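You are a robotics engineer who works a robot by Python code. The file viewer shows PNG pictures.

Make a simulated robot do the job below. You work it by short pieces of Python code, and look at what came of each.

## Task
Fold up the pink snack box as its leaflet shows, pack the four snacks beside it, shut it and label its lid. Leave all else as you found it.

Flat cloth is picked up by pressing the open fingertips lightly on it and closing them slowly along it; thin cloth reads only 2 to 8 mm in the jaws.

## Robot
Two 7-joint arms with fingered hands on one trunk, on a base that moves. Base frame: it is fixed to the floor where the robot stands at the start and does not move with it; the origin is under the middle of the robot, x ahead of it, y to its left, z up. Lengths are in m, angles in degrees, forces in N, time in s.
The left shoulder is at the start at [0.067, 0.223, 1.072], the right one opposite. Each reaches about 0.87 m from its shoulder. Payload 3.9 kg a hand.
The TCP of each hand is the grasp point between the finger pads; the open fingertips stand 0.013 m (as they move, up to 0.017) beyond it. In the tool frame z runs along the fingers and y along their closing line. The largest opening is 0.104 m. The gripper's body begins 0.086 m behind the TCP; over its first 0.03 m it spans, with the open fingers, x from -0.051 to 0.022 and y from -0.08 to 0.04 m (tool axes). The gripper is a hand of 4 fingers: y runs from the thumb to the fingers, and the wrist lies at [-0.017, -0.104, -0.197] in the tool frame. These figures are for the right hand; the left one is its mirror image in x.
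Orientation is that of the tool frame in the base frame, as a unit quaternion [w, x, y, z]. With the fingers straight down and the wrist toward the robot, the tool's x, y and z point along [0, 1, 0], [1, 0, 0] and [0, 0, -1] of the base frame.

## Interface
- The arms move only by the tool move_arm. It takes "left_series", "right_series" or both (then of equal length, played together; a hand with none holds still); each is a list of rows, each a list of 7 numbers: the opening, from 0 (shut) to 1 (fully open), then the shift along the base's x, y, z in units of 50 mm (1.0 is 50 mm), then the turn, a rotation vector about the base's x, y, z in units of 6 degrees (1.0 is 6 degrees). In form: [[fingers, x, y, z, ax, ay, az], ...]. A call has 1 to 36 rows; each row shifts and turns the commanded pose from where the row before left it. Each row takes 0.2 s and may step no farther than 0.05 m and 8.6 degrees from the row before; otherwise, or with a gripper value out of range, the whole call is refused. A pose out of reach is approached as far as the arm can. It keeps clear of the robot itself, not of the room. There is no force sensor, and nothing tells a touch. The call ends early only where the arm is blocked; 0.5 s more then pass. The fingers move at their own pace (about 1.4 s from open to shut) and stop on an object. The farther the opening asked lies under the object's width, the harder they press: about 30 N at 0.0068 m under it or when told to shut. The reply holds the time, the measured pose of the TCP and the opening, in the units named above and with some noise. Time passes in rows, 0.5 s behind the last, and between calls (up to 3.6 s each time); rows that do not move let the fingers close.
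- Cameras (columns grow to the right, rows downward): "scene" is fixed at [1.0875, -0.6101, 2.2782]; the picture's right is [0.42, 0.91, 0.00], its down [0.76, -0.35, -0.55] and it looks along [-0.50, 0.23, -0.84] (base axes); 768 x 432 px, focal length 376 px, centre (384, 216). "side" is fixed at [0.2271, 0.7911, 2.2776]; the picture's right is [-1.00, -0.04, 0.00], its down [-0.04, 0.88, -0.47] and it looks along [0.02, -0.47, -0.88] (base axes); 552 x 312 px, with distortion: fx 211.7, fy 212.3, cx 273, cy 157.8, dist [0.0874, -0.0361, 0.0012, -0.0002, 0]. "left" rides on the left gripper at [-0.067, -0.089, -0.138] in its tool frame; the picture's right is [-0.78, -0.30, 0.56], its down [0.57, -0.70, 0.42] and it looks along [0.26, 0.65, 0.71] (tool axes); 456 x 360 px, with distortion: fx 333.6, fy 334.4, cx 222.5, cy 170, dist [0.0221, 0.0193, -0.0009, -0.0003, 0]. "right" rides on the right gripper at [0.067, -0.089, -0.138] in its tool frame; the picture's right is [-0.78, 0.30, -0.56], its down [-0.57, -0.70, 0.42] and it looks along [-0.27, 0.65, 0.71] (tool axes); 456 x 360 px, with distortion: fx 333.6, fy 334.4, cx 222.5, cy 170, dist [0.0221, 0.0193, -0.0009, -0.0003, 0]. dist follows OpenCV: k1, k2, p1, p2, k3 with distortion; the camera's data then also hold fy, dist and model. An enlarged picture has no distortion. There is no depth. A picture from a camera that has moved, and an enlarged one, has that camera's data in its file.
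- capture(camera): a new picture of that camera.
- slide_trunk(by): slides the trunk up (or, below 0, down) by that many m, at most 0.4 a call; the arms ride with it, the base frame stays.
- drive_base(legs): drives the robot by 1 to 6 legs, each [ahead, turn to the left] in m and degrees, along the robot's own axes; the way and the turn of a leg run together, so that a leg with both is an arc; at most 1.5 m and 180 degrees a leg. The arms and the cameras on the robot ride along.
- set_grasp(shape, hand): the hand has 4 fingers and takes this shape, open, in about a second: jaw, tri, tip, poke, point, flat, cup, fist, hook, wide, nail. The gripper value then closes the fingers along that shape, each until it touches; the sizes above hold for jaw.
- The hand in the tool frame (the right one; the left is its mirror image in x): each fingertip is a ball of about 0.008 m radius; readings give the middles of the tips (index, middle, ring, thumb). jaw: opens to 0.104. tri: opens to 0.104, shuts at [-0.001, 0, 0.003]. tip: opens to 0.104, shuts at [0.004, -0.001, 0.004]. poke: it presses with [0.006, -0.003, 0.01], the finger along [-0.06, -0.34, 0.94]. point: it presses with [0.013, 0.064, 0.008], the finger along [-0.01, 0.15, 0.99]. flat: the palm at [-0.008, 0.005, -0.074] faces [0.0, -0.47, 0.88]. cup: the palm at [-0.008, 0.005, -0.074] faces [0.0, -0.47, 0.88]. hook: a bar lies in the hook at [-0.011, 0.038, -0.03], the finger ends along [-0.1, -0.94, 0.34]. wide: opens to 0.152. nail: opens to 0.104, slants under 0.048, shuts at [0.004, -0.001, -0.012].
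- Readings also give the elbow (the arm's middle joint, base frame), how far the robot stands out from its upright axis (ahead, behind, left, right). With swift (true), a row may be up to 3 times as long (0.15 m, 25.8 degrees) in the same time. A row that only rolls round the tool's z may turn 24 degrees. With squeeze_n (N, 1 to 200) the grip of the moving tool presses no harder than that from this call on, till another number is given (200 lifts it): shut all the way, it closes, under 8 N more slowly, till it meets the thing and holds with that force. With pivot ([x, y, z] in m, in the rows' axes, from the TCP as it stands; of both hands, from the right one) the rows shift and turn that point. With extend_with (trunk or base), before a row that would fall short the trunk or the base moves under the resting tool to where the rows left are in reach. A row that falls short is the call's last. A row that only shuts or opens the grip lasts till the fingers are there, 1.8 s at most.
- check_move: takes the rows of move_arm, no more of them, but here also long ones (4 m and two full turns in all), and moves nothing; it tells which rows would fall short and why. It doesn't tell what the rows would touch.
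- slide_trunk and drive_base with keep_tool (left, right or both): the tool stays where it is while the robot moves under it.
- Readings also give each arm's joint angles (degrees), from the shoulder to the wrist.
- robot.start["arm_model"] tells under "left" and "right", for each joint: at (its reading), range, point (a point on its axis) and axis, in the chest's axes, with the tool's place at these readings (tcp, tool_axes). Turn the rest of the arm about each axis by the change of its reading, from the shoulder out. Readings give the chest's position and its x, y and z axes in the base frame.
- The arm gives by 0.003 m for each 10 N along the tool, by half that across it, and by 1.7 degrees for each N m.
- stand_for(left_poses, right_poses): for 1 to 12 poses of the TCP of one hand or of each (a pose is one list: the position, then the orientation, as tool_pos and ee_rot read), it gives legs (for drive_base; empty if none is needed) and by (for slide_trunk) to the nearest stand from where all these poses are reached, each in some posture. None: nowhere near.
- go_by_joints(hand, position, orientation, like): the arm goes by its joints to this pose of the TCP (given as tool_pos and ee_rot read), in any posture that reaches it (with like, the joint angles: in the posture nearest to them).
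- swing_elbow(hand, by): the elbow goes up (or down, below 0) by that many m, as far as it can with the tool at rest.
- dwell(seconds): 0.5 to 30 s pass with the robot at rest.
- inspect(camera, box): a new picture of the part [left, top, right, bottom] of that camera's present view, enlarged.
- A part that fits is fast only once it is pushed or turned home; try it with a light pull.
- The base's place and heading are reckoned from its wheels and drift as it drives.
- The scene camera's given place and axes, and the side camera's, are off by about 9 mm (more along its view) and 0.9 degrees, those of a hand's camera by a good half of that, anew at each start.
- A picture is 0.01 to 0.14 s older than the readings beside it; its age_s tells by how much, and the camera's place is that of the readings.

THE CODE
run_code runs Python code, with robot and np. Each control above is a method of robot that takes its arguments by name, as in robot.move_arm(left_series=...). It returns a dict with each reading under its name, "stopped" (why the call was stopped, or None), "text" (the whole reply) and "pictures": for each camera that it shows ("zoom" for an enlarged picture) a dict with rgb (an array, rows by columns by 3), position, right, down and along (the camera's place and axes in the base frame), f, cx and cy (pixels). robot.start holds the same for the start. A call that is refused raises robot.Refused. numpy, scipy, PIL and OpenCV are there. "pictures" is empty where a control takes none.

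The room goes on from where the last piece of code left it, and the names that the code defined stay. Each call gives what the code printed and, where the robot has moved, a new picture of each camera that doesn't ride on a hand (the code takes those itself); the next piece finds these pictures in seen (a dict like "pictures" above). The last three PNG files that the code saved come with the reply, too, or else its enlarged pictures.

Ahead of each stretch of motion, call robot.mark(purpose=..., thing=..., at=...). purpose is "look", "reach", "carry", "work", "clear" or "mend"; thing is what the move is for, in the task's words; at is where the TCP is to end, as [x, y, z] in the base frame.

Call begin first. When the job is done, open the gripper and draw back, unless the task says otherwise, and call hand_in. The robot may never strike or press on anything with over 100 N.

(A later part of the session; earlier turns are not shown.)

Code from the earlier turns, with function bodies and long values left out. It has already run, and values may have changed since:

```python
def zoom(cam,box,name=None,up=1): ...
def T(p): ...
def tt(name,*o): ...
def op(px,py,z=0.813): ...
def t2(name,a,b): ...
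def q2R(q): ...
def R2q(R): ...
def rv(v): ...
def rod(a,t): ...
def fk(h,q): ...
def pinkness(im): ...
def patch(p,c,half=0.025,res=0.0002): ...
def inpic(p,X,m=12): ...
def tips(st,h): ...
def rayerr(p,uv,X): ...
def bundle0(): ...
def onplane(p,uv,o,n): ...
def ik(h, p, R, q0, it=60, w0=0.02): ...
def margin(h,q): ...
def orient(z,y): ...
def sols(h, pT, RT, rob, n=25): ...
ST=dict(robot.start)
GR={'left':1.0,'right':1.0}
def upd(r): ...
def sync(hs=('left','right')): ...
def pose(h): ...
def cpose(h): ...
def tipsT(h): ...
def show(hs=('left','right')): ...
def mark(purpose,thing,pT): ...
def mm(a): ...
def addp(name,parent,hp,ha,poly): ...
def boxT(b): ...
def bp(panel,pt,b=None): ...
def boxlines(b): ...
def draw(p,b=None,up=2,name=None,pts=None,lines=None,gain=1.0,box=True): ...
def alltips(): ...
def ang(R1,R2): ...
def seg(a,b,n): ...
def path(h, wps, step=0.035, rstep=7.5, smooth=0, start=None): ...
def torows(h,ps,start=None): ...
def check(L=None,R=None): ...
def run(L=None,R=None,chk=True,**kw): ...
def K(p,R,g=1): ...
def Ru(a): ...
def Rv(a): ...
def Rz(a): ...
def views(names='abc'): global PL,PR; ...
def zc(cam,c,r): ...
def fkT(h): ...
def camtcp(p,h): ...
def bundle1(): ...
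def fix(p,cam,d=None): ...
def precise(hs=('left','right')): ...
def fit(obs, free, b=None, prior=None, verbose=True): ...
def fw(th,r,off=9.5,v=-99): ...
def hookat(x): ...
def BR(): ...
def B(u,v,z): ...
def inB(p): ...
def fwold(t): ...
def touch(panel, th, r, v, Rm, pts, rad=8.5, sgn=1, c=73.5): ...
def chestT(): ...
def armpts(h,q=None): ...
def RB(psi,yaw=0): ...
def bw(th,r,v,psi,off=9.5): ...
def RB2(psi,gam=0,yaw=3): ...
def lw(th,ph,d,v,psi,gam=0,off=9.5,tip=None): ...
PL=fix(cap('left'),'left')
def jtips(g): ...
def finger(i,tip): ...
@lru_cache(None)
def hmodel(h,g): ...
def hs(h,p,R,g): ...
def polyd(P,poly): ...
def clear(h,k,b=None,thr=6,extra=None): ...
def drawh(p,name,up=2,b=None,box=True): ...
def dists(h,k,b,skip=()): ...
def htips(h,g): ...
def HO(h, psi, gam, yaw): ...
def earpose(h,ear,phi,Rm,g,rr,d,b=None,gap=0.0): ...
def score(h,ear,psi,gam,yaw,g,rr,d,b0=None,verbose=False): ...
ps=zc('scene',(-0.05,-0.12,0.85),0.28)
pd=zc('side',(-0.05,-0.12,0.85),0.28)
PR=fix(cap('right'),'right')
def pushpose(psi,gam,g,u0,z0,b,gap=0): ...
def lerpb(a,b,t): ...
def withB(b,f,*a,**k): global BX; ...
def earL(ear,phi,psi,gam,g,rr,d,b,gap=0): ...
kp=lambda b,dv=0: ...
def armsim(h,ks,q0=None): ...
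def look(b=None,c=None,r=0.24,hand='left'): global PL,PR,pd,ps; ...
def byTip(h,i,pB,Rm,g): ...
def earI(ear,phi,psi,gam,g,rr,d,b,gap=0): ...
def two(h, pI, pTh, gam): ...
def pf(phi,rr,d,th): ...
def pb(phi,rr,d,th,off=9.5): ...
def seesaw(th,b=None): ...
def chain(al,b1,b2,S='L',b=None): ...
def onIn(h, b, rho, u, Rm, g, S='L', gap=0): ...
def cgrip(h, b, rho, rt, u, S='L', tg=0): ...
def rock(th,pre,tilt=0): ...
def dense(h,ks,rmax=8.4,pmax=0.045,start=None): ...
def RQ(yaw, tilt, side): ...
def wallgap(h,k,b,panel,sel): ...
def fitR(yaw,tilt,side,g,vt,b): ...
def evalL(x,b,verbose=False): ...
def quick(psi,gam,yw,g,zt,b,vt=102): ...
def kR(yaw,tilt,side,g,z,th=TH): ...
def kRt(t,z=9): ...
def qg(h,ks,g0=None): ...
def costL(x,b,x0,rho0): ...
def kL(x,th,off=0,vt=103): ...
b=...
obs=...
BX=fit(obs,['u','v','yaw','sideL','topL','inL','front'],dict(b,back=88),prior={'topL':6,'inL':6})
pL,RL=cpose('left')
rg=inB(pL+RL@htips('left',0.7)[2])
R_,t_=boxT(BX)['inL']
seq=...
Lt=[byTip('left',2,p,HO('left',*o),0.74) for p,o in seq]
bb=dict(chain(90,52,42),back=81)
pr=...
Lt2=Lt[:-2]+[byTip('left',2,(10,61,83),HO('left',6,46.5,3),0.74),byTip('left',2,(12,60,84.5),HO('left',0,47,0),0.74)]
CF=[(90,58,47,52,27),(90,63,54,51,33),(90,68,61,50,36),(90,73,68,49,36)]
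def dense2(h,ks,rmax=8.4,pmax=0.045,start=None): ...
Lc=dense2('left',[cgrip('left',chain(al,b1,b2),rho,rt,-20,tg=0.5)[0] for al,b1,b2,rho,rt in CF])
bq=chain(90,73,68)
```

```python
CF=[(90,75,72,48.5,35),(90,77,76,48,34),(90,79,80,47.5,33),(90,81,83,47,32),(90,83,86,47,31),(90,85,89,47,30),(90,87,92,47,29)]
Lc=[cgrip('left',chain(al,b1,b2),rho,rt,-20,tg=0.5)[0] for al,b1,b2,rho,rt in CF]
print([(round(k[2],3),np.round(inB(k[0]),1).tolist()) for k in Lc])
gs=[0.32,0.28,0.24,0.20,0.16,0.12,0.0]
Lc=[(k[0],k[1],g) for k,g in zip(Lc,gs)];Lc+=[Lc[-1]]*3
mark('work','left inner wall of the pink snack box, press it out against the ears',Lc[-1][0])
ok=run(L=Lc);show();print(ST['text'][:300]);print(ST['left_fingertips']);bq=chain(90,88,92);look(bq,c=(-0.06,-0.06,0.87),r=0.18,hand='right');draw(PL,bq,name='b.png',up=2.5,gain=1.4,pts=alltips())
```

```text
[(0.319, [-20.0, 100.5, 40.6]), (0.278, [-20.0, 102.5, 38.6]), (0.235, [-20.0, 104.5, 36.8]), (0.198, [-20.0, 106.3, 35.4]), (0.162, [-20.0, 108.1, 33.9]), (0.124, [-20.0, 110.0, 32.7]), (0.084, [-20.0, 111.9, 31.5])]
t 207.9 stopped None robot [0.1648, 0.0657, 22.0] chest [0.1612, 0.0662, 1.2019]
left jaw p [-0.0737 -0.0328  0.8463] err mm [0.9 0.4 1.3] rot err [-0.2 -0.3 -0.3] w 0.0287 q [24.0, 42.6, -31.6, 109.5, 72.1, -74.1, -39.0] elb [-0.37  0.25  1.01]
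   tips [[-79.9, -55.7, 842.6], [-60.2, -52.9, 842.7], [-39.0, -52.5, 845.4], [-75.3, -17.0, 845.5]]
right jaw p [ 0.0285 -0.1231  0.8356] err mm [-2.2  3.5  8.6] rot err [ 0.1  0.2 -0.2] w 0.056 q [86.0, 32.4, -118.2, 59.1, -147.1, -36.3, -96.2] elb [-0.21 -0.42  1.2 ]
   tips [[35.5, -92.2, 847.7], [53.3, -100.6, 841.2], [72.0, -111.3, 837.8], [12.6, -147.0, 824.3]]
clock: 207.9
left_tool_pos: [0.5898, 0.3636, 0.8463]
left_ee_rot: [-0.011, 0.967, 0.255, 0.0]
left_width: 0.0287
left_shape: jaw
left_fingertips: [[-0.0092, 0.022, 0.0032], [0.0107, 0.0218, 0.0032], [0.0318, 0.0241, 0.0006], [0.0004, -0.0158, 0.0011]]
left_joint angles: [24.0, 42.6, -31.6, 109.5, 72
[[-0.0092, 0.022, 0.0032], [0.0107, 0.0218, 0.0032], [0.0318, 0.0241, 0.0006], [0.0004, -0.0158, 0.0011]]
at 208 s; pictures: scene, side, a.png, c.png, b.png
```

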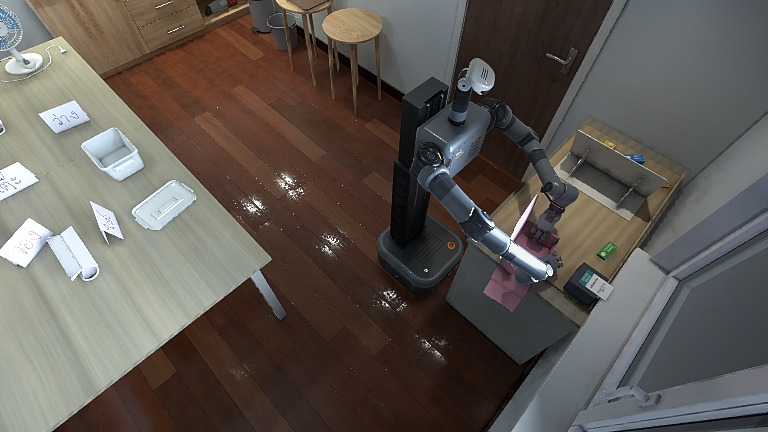

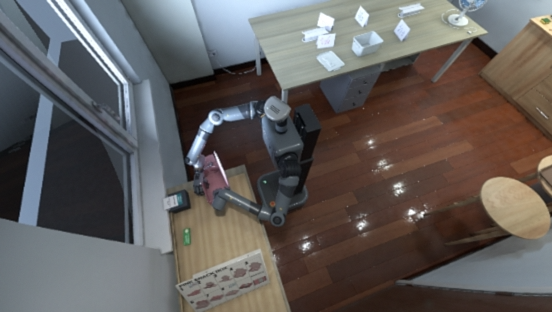

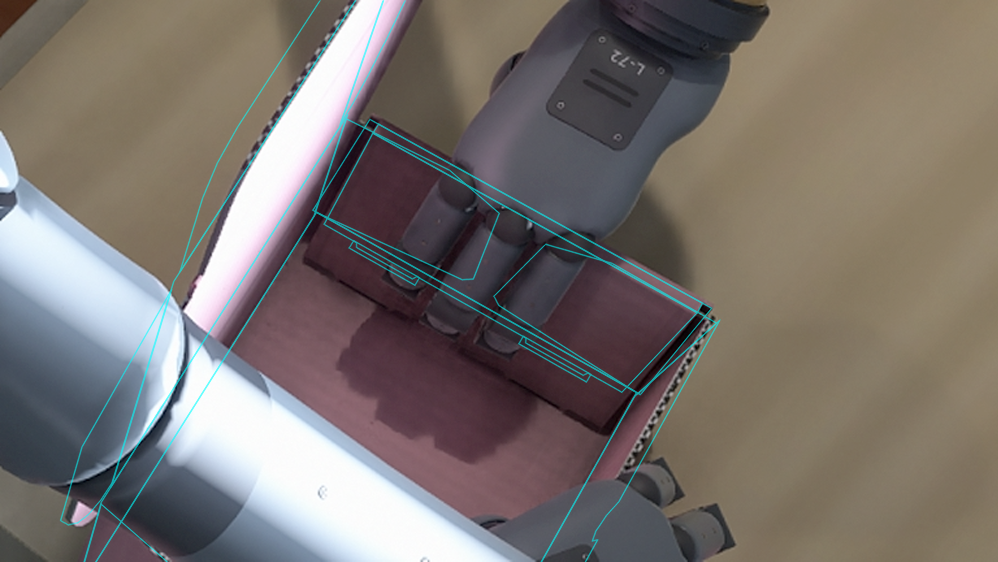

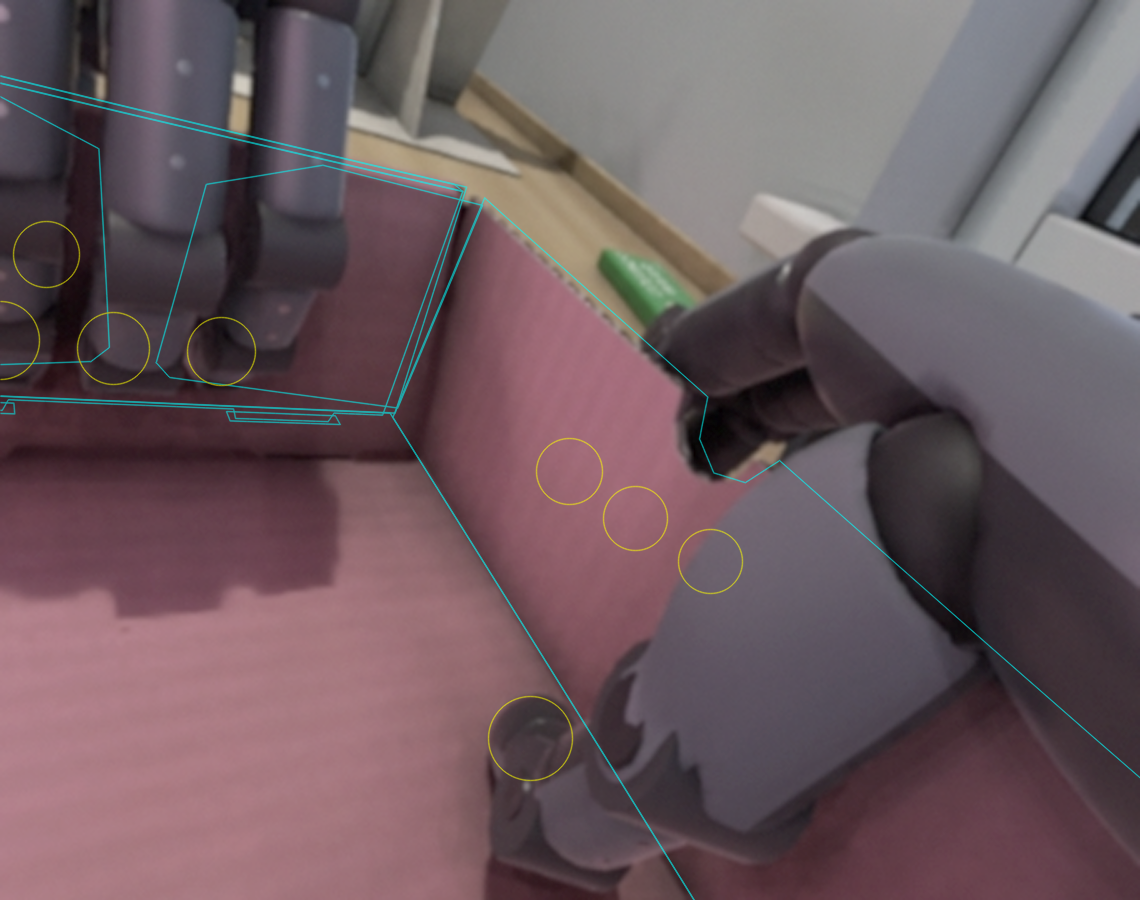

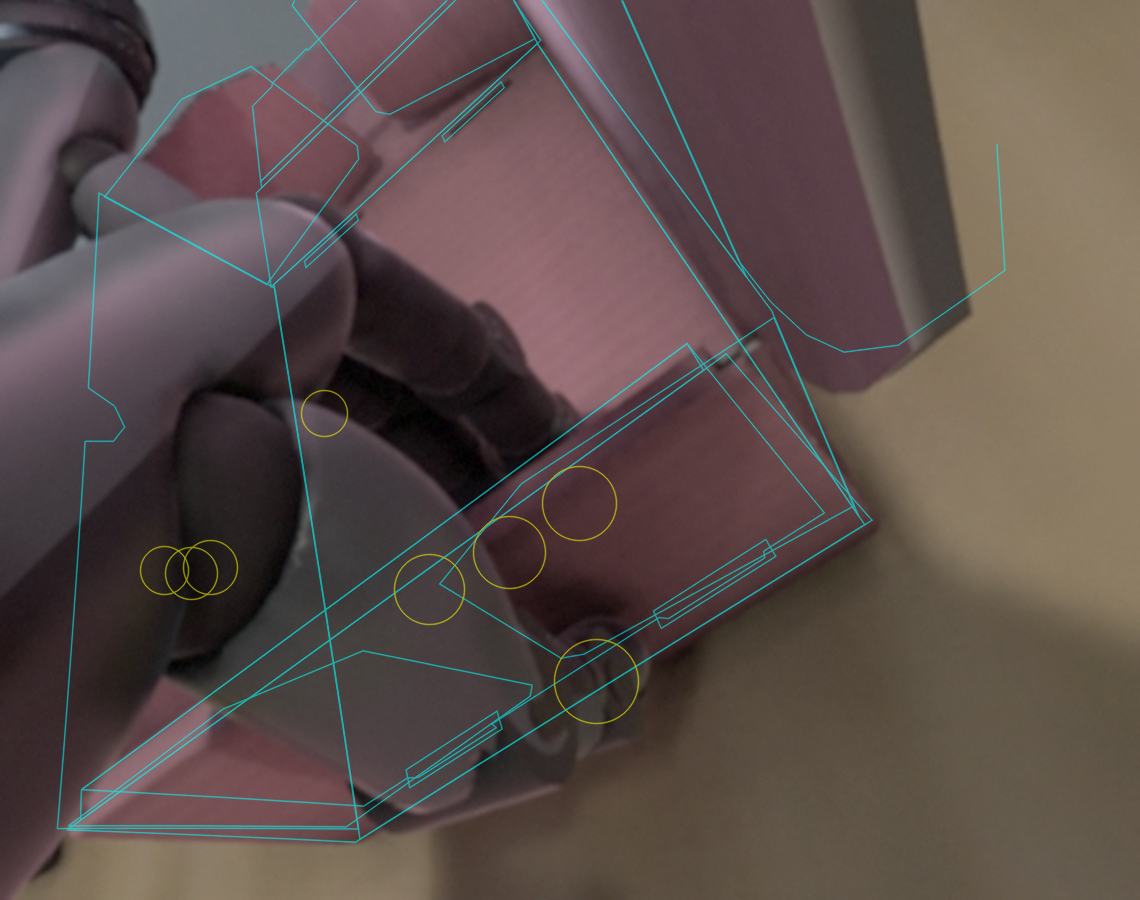

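```python
upd(robot.dwell(seconds=2));show(('left',));print(ST['left_fingertips'])
look(bq,c=(-0.06,-0.06,0.87),r=0.18,hand='right')
z=fix(zoom('right',[60,50,220,200]),'right');draw(z,bq,name='b.png',up=1.6,gain=2.2,box=False)
```

```text
t 209.9 stopped None robot [0.1648, 0.0657, 22.1] chest [0.1604, 0.0666, 1.2019]
left jaw p [-0.0747 -0.0306  0.8452] err mm [-0.2  2.5  0.2] rot err [-0.  -0.2 -0.3] w 0.0132 q [23.8, 42.8, -31.5, 109.5, 72.1, -74.2, -39.0] elb [-0.37  0.25  1.01]
   tips [[-81.1, -45.1, 841.6], [-62.2, -42.2, 842.0], [-42.0, -41.1, 845.5], [-76.6, -23.7, 844.5]]
[[-0.0082, 0.0136, 0.0032], [0.0109, 0.0132, 0.0029], [0.0311, 0.0147, -0.0005], [-0.0009, -0.0071, 0.0009]]
at 210 s; pictures: scene, side, a.png, c.png, b.png
```

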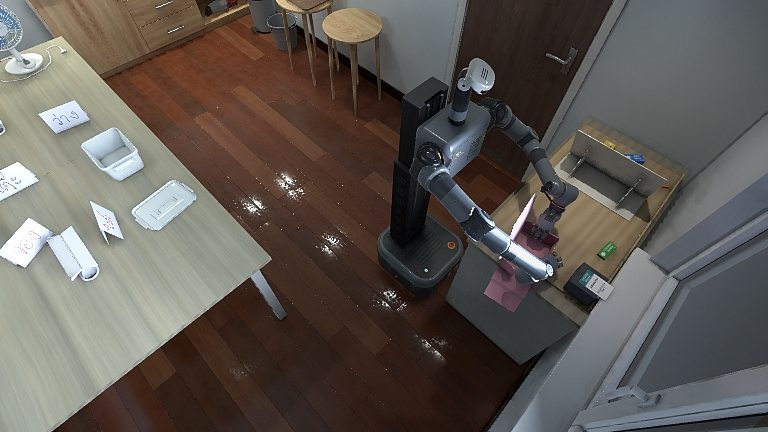

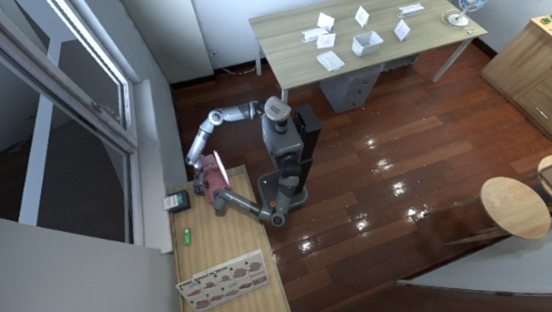

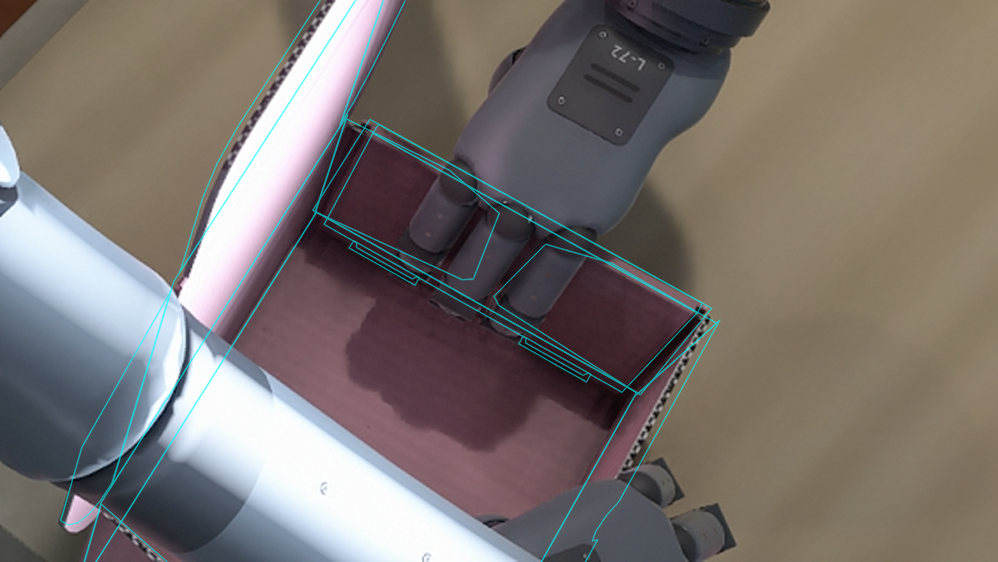

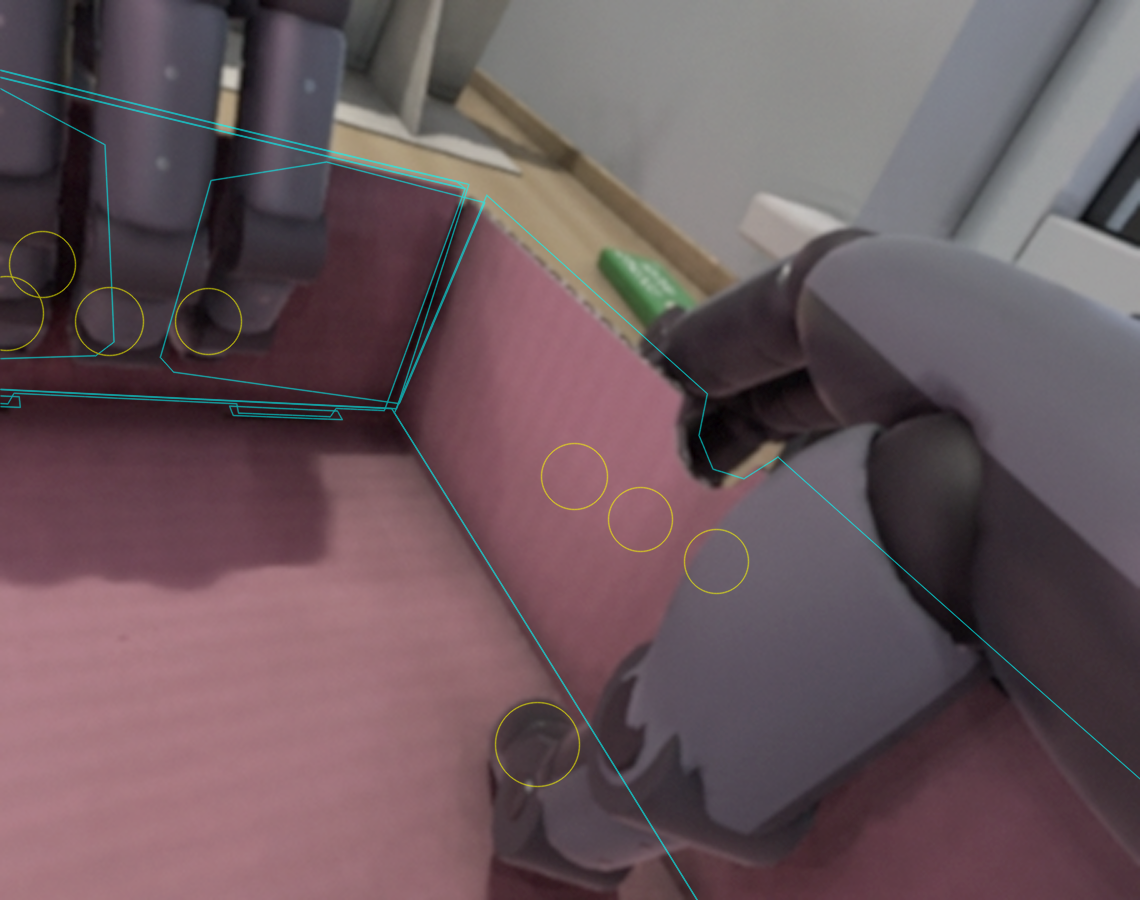

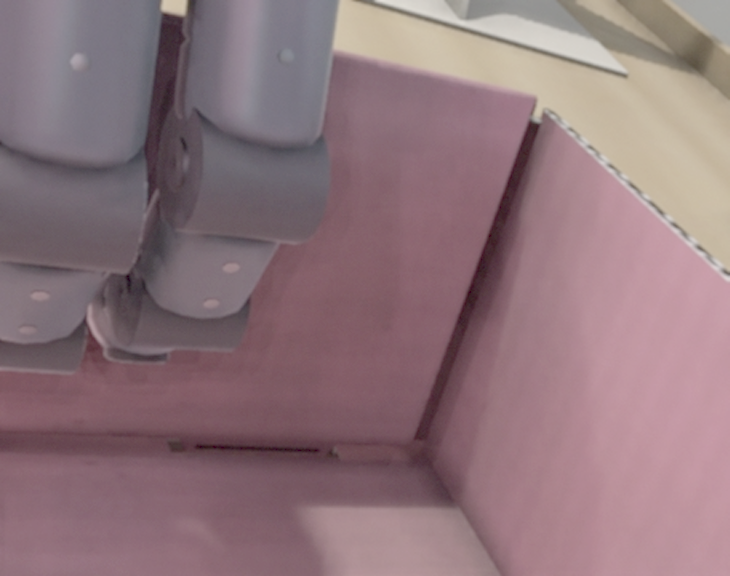

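```python
z=fix(zoom('right',[75,145,165,195]),'right');draw(z,bq,name='a.png',up=2,gain=2.6,box=False)
z2=fix(zoom('left',[250,110,360,220]),'left');draw(z2,bq,name='b.png',up=1.6,gain=2.2,box=False)
z3=zc('scene',B(0,105,25),0.085);draw(z3,bq,name='c.png',up=1.4,gain=2.2,box=False)
```

```text
at 210 s; pictures: a.png, b.png, c.png
```

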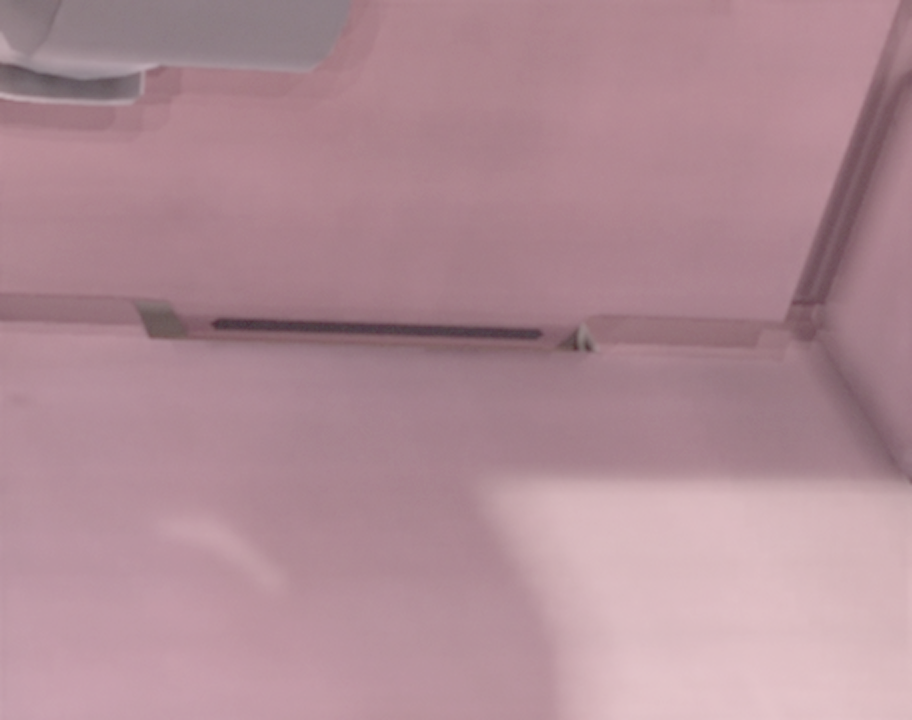

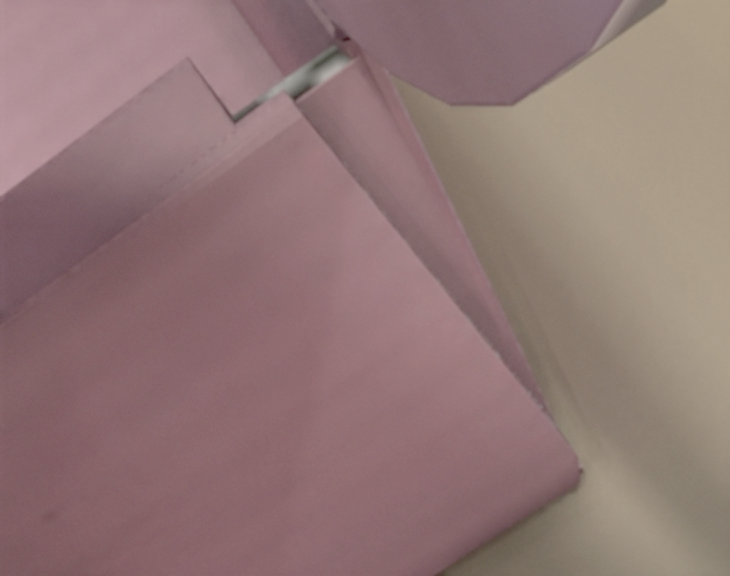

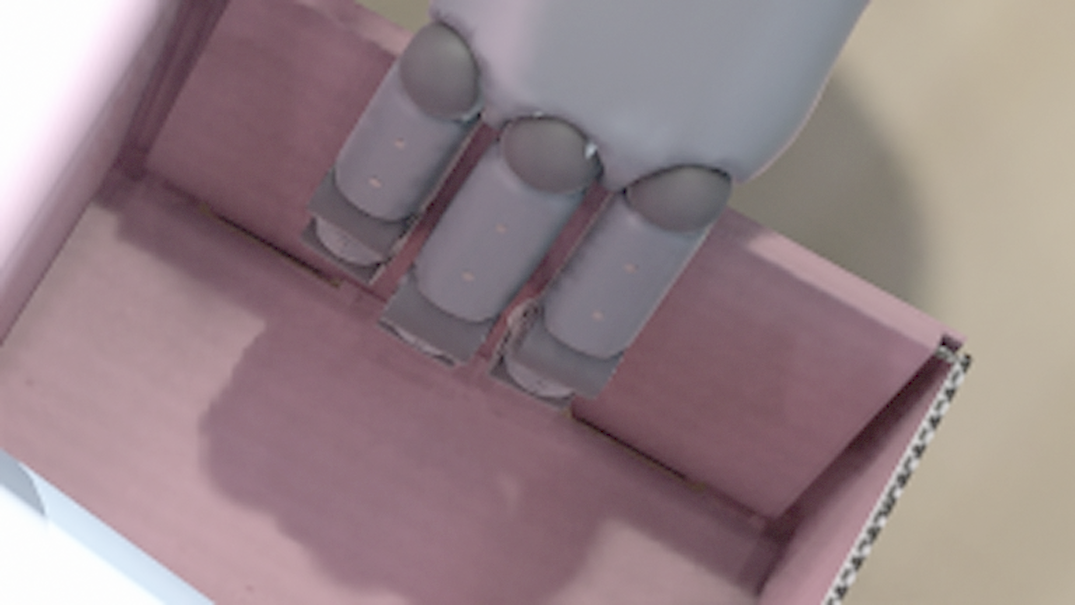

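```python
BX.update(sideL=90,topL=90,inL=90,back=83,front=85);BX0=dict(BX)
BT=dict(BX,u=-0.03,v=-0.075,yaw=0,front=83)
def rightflap(b0):
    KR=[(0,0,0,34,27,.55),(8,1,1,36,26,.55),(18,2,2,40,25,.55),(30,4,3,45,24,.59),(42,6,5,50,23,.63),(54,8,7,54,22,.67),(66,11,9,56,22,.71),(77,14,12,57,23,.75),(86,18,15,57,25,.79),(91,23,19,56,29,.83)]
    out=[]
    for al,b1,b2,rho,gam,g in KR:
        b_=chain(al,b1,b2,'R',b0);out.append((withB(b0,lambda:onIn('right',b_,rho,-12+8,HO('right',0,gam,0),g,'R')),b_))
    return out
RF=rightflap(BT)
for k,b_ in RF: print(np.round(withB(BT,inB,k[0])),k[2],clear('right',k,b_,8))
k0=RF[0][0];kpre=K(k0[0]+[0,-0.055,-0.012],k0[1],k0[2])
pR,RR=cpose('right');Rs=seg((pR,RR,0.47),kpre,6)
wps=[(pR+[0.002,0,0.02],RR,0.55),(pR+[0.004,-0.005,0.075],RR,0.55),(np.array([0.025,-0.19,0.95]),Rs[0][1],.55),(np.array([0.01,-0.29,0.93]),Rs[2][1],.55),(np.array([-0.005,-0.38,0.86]),Rs[4][1],.55),(kpre[0]+[0,-0.018,0.025],kpre[1],.55),kpre]
Rr=path('right',wps,step=0.04,rstep=8.3,smooth=1);print(len(Rr))
for q,e,P in armsim('right',Rr+[k for k,_ in RF])[::3]: print(np.round(q),round(e,4),np.round(P[3],2),np.round(P[5],2))
check(None,Rr+dense2('right',[k for k,_ in RF],start=Rr[-1]))
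```

```text
[   6. -248.  -75.] 0.55 ['inR/mid0 1']
[   6. -255.  -51.] 0.55 ['inR/mid1 0']
[   6. -258.  -19.] 0.55 ['inR/mid1 1']
[   6. -250.   19.] 0.59 ['inR/mid1 1']
[   6. -234.   50.] 0.63 ['inR/mid2 0']
[   7. -210.   73.] 0.67 ['inR/midtip 1']
[   7. -181.   88.] 0.71 ['inR/midtip 0']
[   7. -151.   94.] 0.75 ['inR/midtip 0']
[   7. -124.   92.] 0.79 ['efR/thumbtip 7', 'inR/midtip 1']
[   8. -108.   85.] 0.83 ['efR/thumbtip -4', 'sideR/thumbtip 8', 'inR/midtip 0']
15
[  88.   33. -119.   60. -147.  -37.  -95.] 0.0002 [-0.21 -0.42  1.21] [ 0.01 -0.31  0.97]
[  96.   45. -120.   71. -147.  -40.  -95.] 0.0 [-0.22 -0.46  1.27] [ 0.01 -0.35  1.04]
[  86.   56. -115.   67. -148.  -60. -108.] 0.0 [-0.25 -0.53  1.24] [ 0.   -0.47  1.01]
[  66.   47. -106.   35. -148.  -91. -116.] 0.0 [-0.26 -0.52  1.14] [-0.   -0.57  0.91]
[  50.   30.  -85.    2. -164. -113. -121.] 0.0543 [-0.27 -0.45  1.05] [-0.05 -0.6   0.82]
[  48.   23.  -86.    2. -164. -109. -127.] 0.0661 [-0.28 -0.42  1.03] [-0.06 -0.53  0.78]
[  53.   26.  -80.    2. -164. -112. -119.] 0.0188 [-0.26 -0.43  1.05] [-0.02 -0.54  0.83]
[  71.   37. -128.   38. -119. -101. -131.] 0.0001 [-0.23 -0.47  1.14] [-0.01 -0.48  0.88]
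[  79.   34. -131.   48. -120.  -87. -136.] 0.0 [-0.22 -0.45  1.17] [-0.01 -0.41  0.9 ]
right hand would fall short: row 11, 12, 13, 14, 15 (row 11: the arm is stretched; short by 0.005 m and 1.0 degrees; another posture of the arm reaches the last pose; with extend_with the robot looks for a place from which the rows are in reach)
at 210 s; pictures: scene, side
```

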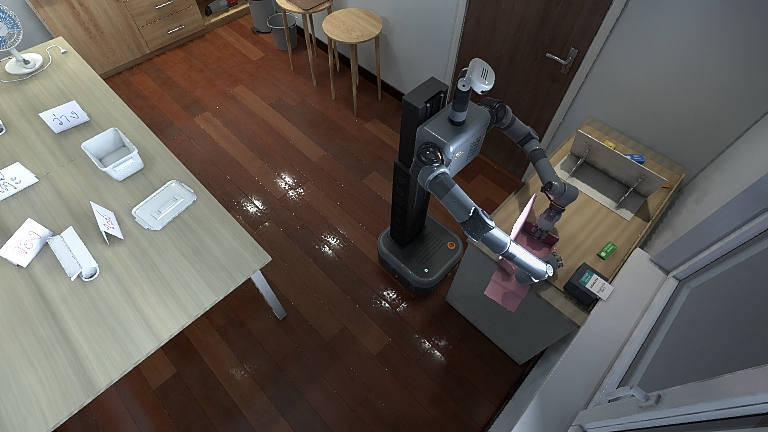

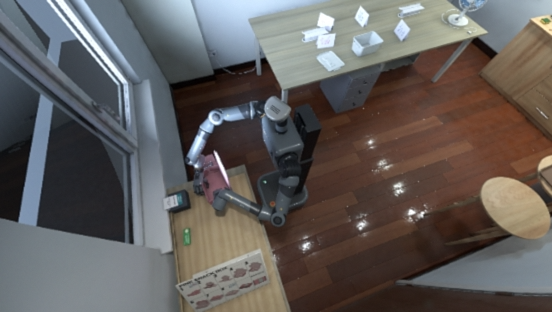

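```python
BT=dict(BX,u=-0.08,v=-0.075,yaw=-4,front=83)
def rightflap(b0):
    KR=[(0,0,0,36,27,30,-16,.55),(8,1,1,38,26,27,-15,.55),(18,2,2,42,25,23,-13,.55),(30,4,3,46,24,19,-11,.59),(42,6,5,51,23,15,-9,.63),(54,8,7,55,22,11,-7,.67),(66,11,9,57,22,7,-5,.71),(77,14,12,58,23,4,-3,.75),(86,18,15,58,25,1,-1,.79),(90,23,19,57,29,0,0,.83)]
    out=[]
    for al,b1,b2,rho,gam,psi,yw,g in KR:
        b_=chain(al,b1,b2,'R',dict(b0,efR=max(78,al),ebR=max(75,al)));out.append((withB(b0,lambda:onIn('right',b_,rho,-4,HO('right',psi,gam,yw),g,'R')),b_))
    return out
RF=rightflap(BT)
for k,b_ in RF:
    R_,t_=boxT(b_)['inR'];print(np.round(withB(BT,inB,k[0])),k[2],clear('right',k,b_,8),np.round((k[0]+htips('right',k[2])[0]@k[1].T-t_)@R_*1000))
k0=RF[0][0];kpre=K(k0[0]+[-0.008,-0.05,-0.006],k0[1],k0[2]);print(clear('right',kpre,RF[0][1],15))
pR,RR=cpose('right');Rs=seg((pR,RR,0.47),kpre,6)
wps=[(pR+[0.002,0,0.02],RR,0.55),(pR+[0.004,-0.005,0.075],RR,0.55),(np.array([0.015,-0.19,0.95]),Rs[0][1],.55),(np.array([-0.03,-0.29,0.93]),Rs[2][1],.55),(np.array([-0.095,-0.385,0.86]),Rs[4][1],.55),(kpre[0]+[0,-0.022,0.035],kpre[1],.55),kpre]
Rr=path('right',wps,step=0.04,rstep=8.3,smooth=1);print(len(Rr))
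for q,e,P in armsim('right',Rr+[k for k,_ in RF])[::3]: print(np.round(q),round(e,4),np.round(P[3],2),np.round(P[5],2))
check(None,Rr+dense2('right',[k for k,_ in RF],start=Rr[-1]))
```

```text
[ -18. -247.  -70.] 0.55 ['inR/idx0 1'] [  -4. -231.  -40.]
[ -16. -254.  -45.] 0.55 ['inR/idx1 0'] [  -4. -233.  -32.]
[ -13. -256.  -13.] 0.55 ['inR/idx1 1'] [  -4. -237.  -23.]
[ -10. -248.   22.] 0.59 ['inR/idx2 1'] [  -4. -241.  -14.]
[  -7. -231.   52.] 0.63 ['inR/idxtip 0'] [  -4. -246.   -9.]
[  -4. -210.   74.] 0.67 ['inR/idxtip 0'] [  -4. -250.   -9.]
[  -0. -180.   89.] 0.71 ['inR/idxtip 0'] [  -4. -252.   -9.]
[   3. -150.   95.] 0.75 ['inR/idxtip 1'] [  -4. -253.  -10.]
[   6. -124.   92.] 0.79 ['inR/midtip 1'] [  -4. -253.  -10.]
[   8. -110.   86.] 0.83 ['inR/midtip 1'] [  -4. -252.  -10.]
[]
17
[  88.   33. -119.   60. -147.  -37.  -95.] 0.0002 [-0.21 -0.42  1.21] [ 0.01 -0.31  0.97]
[  96.   46. -120.   74. -145.  -36.  -95.] 0.0 [-0.23 -0.47  1.27] [-0.   -0.35  1.04]
[  88.   67. -117.   87. -138.  -42. -110.] 0.0 [-0.29 -0.57  1.26] [-0.07 -0.46  1.02]
[  71.   76. -114.   86. -132.  -56. -123.] 0.0 [-0.33 -0.61  1.22] [-0.15 -0.54  0.94]
[  54.   71. -111.   74. -125.  -72. -131.] 0.0 [-0.35 -0.61  1.16] [-0.21 -0.59  0.85]
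[  42.   57. -108.   57. -121.  -81. -133.] 0.0 [-0.35 -0.58  1.08] [-0.23 -0.58  0.76]
[  45.   56. -108.   62. -121.  -77. -138.] 0.0 [-0.33 -0.57  1.08] [-0.22 -0.53  0.76]
[  57.   64. -109.   74. -129.  -79. -140.] 0.0 [-0.32 -0.59  1.15] [-0.16 -0.52  0.85]
[  66.   58. -107.   76. -135.  -75. -142.] 0.0 [-0.28 -0.56  1.16] [-0.11 -0.45  0.89]
every row is in reach
at 210 s; pictures: scene, side
```

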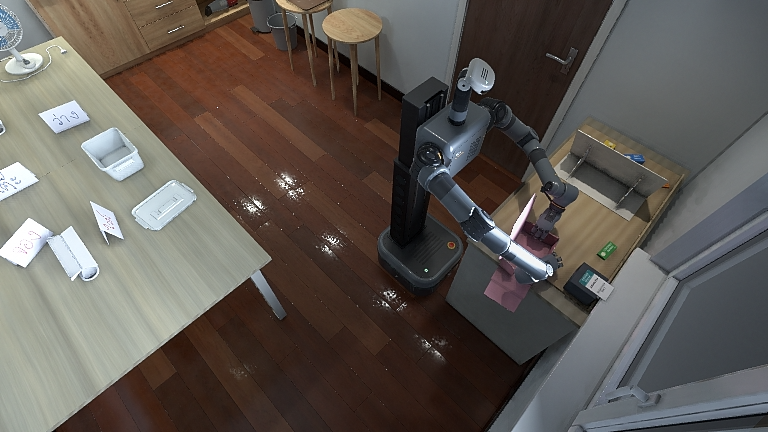

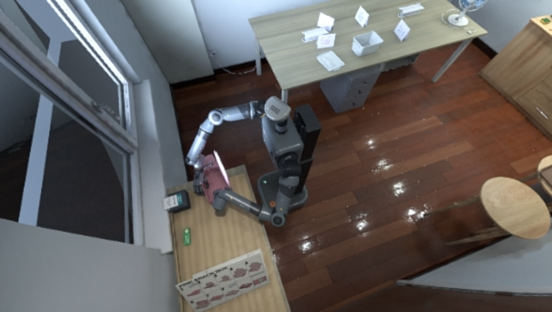

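```python
pL,RL=cpose('left')
def ride(k,b0,b1):
    R0,t0=boxT(b0)['base'];R1,t1=boxT(b1)['base'];M=R1@R0.T
    return K(t1+M@(k[0]-t0),M@k[1],k[2])
kd=K(pL-[0,0,0.0035],RL,0)
Lp=[K(pL-[0,0,0.003],RL,0),K(pL-[0,0,0.006],RL,0),K(pL-[0,0,0.006],RL,0)]
ok=False
ts=[0.08,0.25,0.45,0.65,0.82,0.95,1]
Ld=[kd]*4+[ride(kd,BX0,lerpb(BX0,BT,t)) for t in ts];Bs=[BX0]*4+[lerpb(BX0,BT,t) for t in ts]+[BT]*20
cl=[clear('right',k,b_,8) for k,b_ in zip(Rr,Bs)];print(cl)
if all(not c for c in cl[3:]):
    mark('work','left double wall of the pink snack box, press its tabs home',Lp[-1][0]);run(L=Lp);show(('left',))
    mark('carry','pink snack box, fully onto the board',Ld[-1][0]);ok=run(Ld,Rr);show();look(BT,c=(-0.09,-0.13,0.85),r=0.24,hand='right')
```

```text
[['front/idxtip -0', 'BOARD/thumbtip 12'], ['front/idxtip -1'], [], [], [], [], [], [], [], [], [], [], [], [], [], [], []]
t 210.8 stopped None robot [0.1648, 0.0657, 22.1] chest [0.16, 0.0665, 1.2019]
left jaw p [-0.0748 -0.0311  0.8448] err mm [-0.3  2.   5.8] rot err [-0.2 -0.6 -0.3] w 0.011 q [23.7, 42.7, -31.5, 109.4, 72.0, -73.9, -39.3] elb [-0.37  0.25  1.01]
   tips [[-81.1, -43.7, 841.6], [-62.3, -42.7, 841.7], [-41.4, -39.4, 846.4], [-76.0, -24.4, 843.5]]
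t 215.2 stopped None robot [0.1648, 0.0657, 22.0] chest [0.164, 0.0651, 1.2004]
left jaw p [-0.0906  0.0369  0.8441] err mm [ 1.6 -1.2  2.6] rot err [-0.4 -0.1  0.1] w 0.0109 q [20.9, 49.7, -25.6, 107.8, 84.8, -80.1, -57.3] elb [-0.39  0.28  1.03]
   tips [[-99.1, 24.4, 841.0], [-80.6, 23.0, 841.0], [-59.4, 22.2, 845.5], [-90.4, 43.7, 842.8]]
right jaw p [-0.1256 -0.3714  0.737 ] err mm [-2.2 -1.1 -0. ] rot err [-0.1 -0.1 -0.1] w 0.0569 q [40.7, 53.9, -108.8, 53.7, -120.3, -81.4, -133.9] elb [-0.34 -0.57  1.07]
   tips [[-110.1, -355.5, 767.3], [-95.0, -366.5, 758.2], [-79.3, -381.8, 750.4], [-146.6, -376.5, 706.8]]
at 215 s; pictures: scene, side, a.png, b.png, c.png
```

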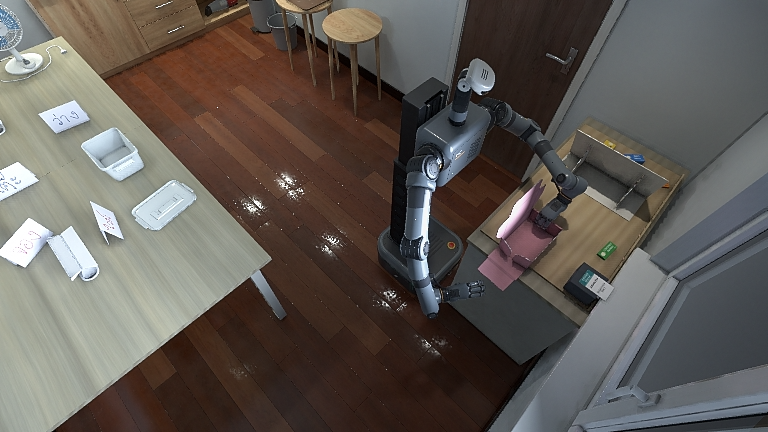

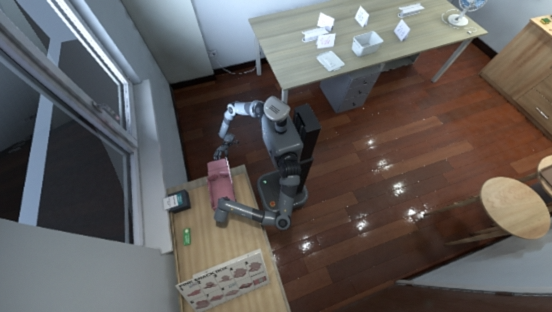

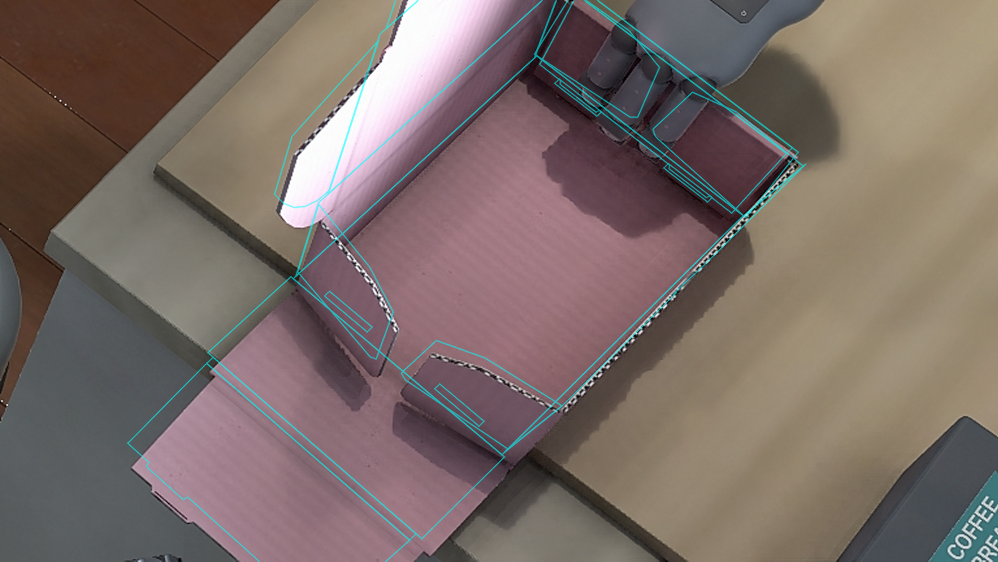

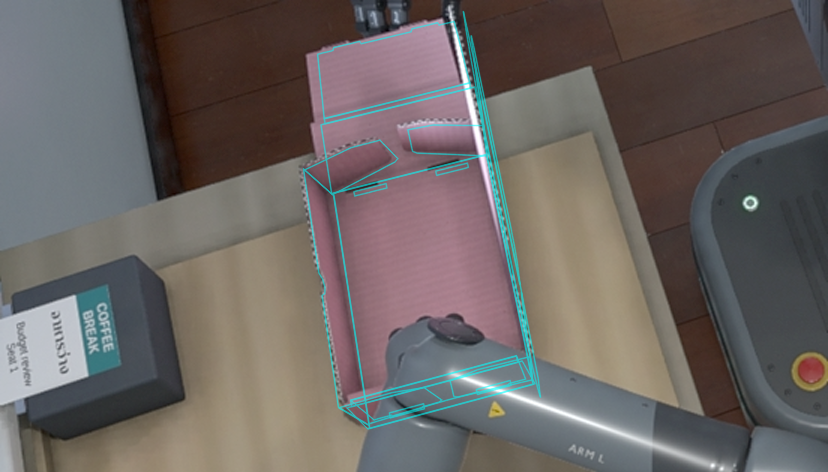

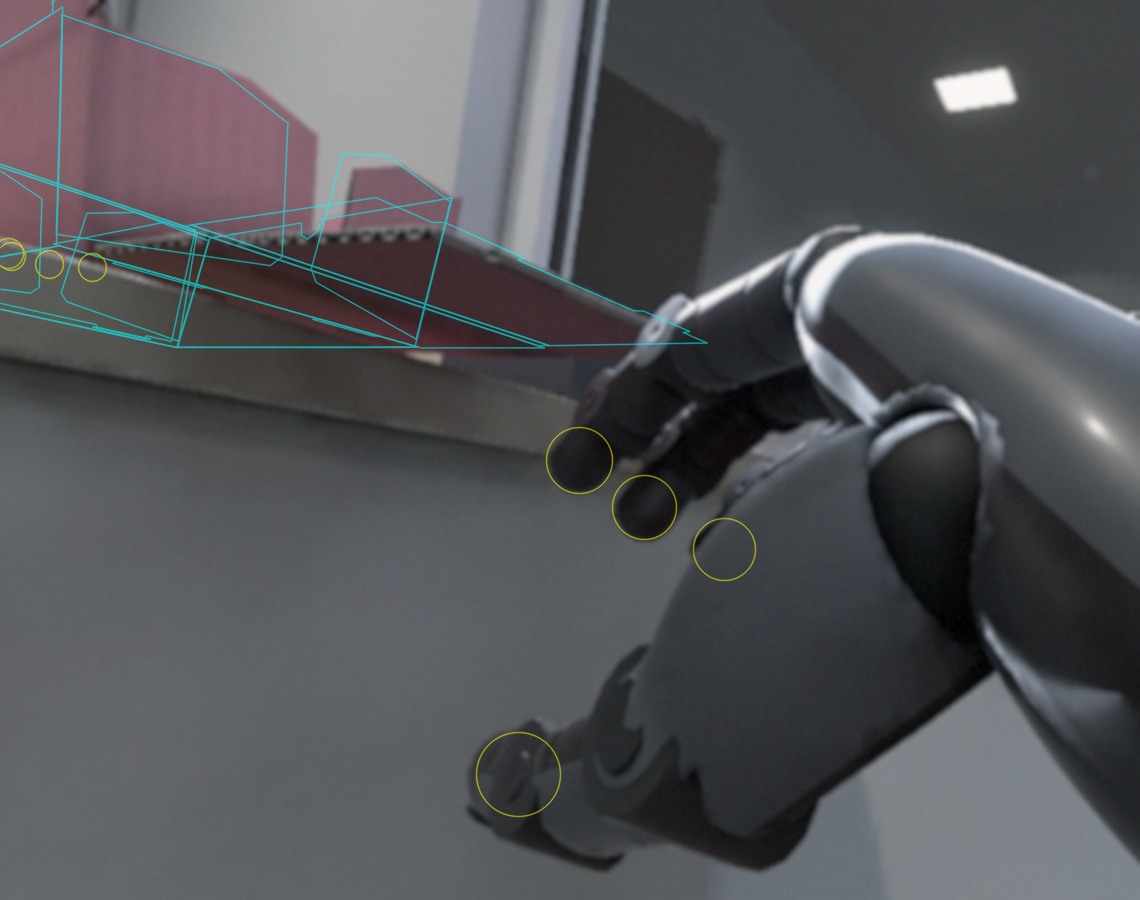

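```python
obs=[(ps,'inR',(-68.2,-266.3),(131,467),1.3),(ps,'sideR',(75.2,-189.3),(431,555),1.3),(ps,'sideR',(-75.2,-189.3),(209,371),1.3),(ps,'front',(146.5,-113),(566,411),1.3),(ps,'back',(-146.7,-113),(322,222),1.3),(ps,'efR',(129,-182),(432,354),1.3),(ps,'ebR',(-129,-182),(397,330),1.3),(ps,'front',(146.5,113),(797,166),1.3),(ps,'sideL',(75.2,189.3),(793,152),1.3),(pd,'inR',(68.2,-266.3),(306,55),1.5),(PR,'inR',(-68.2,-266.3),(437,229),2.5),(PR,'ebR',(-129,-182),(317,135),2.5),(PR,'efR',(129,-182),(352,170),2.5)]
BX=fit(obs,['u','v','yaw','front','back','efR','ebR','sideR'],BT)
RLh=HO('left',0,115,0);kh=byTip('left',1,(-8,22,9.5),RLh,1);print(np.round(inB(kh[0]+htips('left',1)@RLh.T)),clear('left',kh,BX,8))
pL,RL=cpose('left');S_=seg((pL,RL,0),kh,7);Lh=[]
for s,g,f in zip(S_,(0.14,0.28,0.43,0.57,0.71,0.86,1),((-9,94,30),(-9,82,28),(-9,70,26),(-8,58,24),(-8,46,22),(-8,34,20),(-8,23,17))):
    k=byTip('left',1,f,s[1],g);Lh.append(k);print(np.round(inB(k[0]+htips('left',g)[3]@k[1].T)),clear('left',k,BX,5))
for q,e,P in armsim('left',Lh)[-1:]: print(np.round(q),round(e,4),np.round(P[3],2),np.round(P[5],2))
```

```text
{'u': np.float64(-76.9), 'v': np.float64(-80.7), 'yaw': np.float64(-2.4), 'front': np.float64(86.4), 'back': np.float64(84.6), 'efR': np.float64(78.6), 'ebR': np.float64(74.6), 'sideR': np.float64(-1.3)} res mm [0.8 0.6 0.9 1.5 0.9 1.3 0.5 2.2 2.  0.3 0.2 0.3 2.7]
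[[-32.  23.  12.]
 [ -8.  22.   9.]
 [ 15.  21.  14.]
 [-19. 130.  63.]] ['base/midtip 0', 'lid/cam -19', 'tuck/cam -20', 'ebL/thumb2 4', 'sideL/thumb2 -2', 'topL/thumb2 -2', 'inL/thumb1 2', 'dustL/cam -12', 'BOARD/midtip 2']
[-19. 126.  34.] ['ebL/thumbtip 4', 'sideL/thumbtip 1']
[-19. 127.  36.] ['sideL/thumbtip 3', 'dustL/cam -5']
[-19. 130.  40.] ['dustL/cam -6']
[-18. 131.  45.] ['dustL/cam -7']
[-18. 131.  52.] ['sideL/thumb1 3', 'topL/thumb1 3', 'dustL/cam -7']
[-18. 131.  61.] ['lid/cam -10', 'tuck/cam -6', 'sideL/thumb2 4', 'topL/thumb2 4', 'dustL/cam -8']
[-19. 131.  70.] ['lid/cam -12', 'tuck/cam -19', 'sideL/thumb2 2', 'topL/thumb2 2', 'dustL/cam -5']
[ 34.  45. -43. 113.  64. -91. -34.] 0.0 [-0.33  0.25  1.04] [-0.08  0.01  1.08]
at 215 s; pictures: none, as the robot has not moved
```

```python
kh=byTip('left',1,(24,24,9.5),RLh,1);S_=seg((pL,RL,0),kh,7);Lh=[]
for s,g,f in zip([(pL,RL)]+S_[:2]+S_[3:],(0.16,0.30,0.44,0.58,0.72,0.86,1),((-7,95,29),(6,84,28),(18,72,26),(23,60,23),(24,48,21),(24,36,18),(24,25,15))):
    Lh.append(byTip('left',1,f,s[1],g))
Lh+=[byTip('left',1,(24,24,z),RLh,1) for z in (9,3,0.5)]
cl=[clear('left',k,BX,4) for k in Lh];print(cl)
if not any('cam' in x for c in cl for x in c):
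    mark('reach','base of the pink snack box, to hold it down',Lh[-1][0]);ok=run(L=dense2('left',Lh));show(('left',));print(ST['left_fingertips']);look(BX,c=(-0.08,-0.08,0.85),r=0.2,hand='left')
```

```text
[[], [], [], [], [], ['sideL/thumb1 4', 'topL/thumb1 4'], ['sideL/thumb2 3', 'topL/thumb2 3'], ['base/midtip 0', 'sideL/thumb1 -0', 'topL/thumb1 -0', 'inL/thumb1 2', 'BOARD/midtip 2'], ['base/midtip -6', 'efL/thumb2 4', 'sideL/thumb1 -6', 'topL/thumb1 -6', 'inL/thumb1 -2', 'BOARD/midtip -4'], ['base/midtip -9', 'efL/thumb1 2', 'sideL/thumb1 -8', 'topL/thumb1 -8', 'inL/thumb1 -3', 'BOARD/midtip -7', 'CAB/midtip 5']]
t 217.6 stopped None robot [0.1648, 0.0657, 22.1] chest [0.163, 0.0661, 1.2014]
left jaw p [-0.0595 -0.004   0.8484] err mm [1.5 0.5 4.8] rot err [-0.5 -0.5 -0.4] w 0.0988 q [37.9, 41.8, -44.1, 104.0, 64.2, -88.7, -38.8] elb [-0.31  0.23  1.04]
   tips [[-73.2, -55.3, 821.6], [-49.5, -50.9, 822.4], [-26.6, -60.4, 824.1], [-57.6, 50.4, 872.3]]
[[-0.0115, 0.0583, 0.0028], [0.012, 0.053, 0.0045], [0.0353, 0.0601, -0.0003], [-0.0004, -0.0594, 0.0008]]
at 218 s; pictures: scene, side, a.png, b.png, c.png
```

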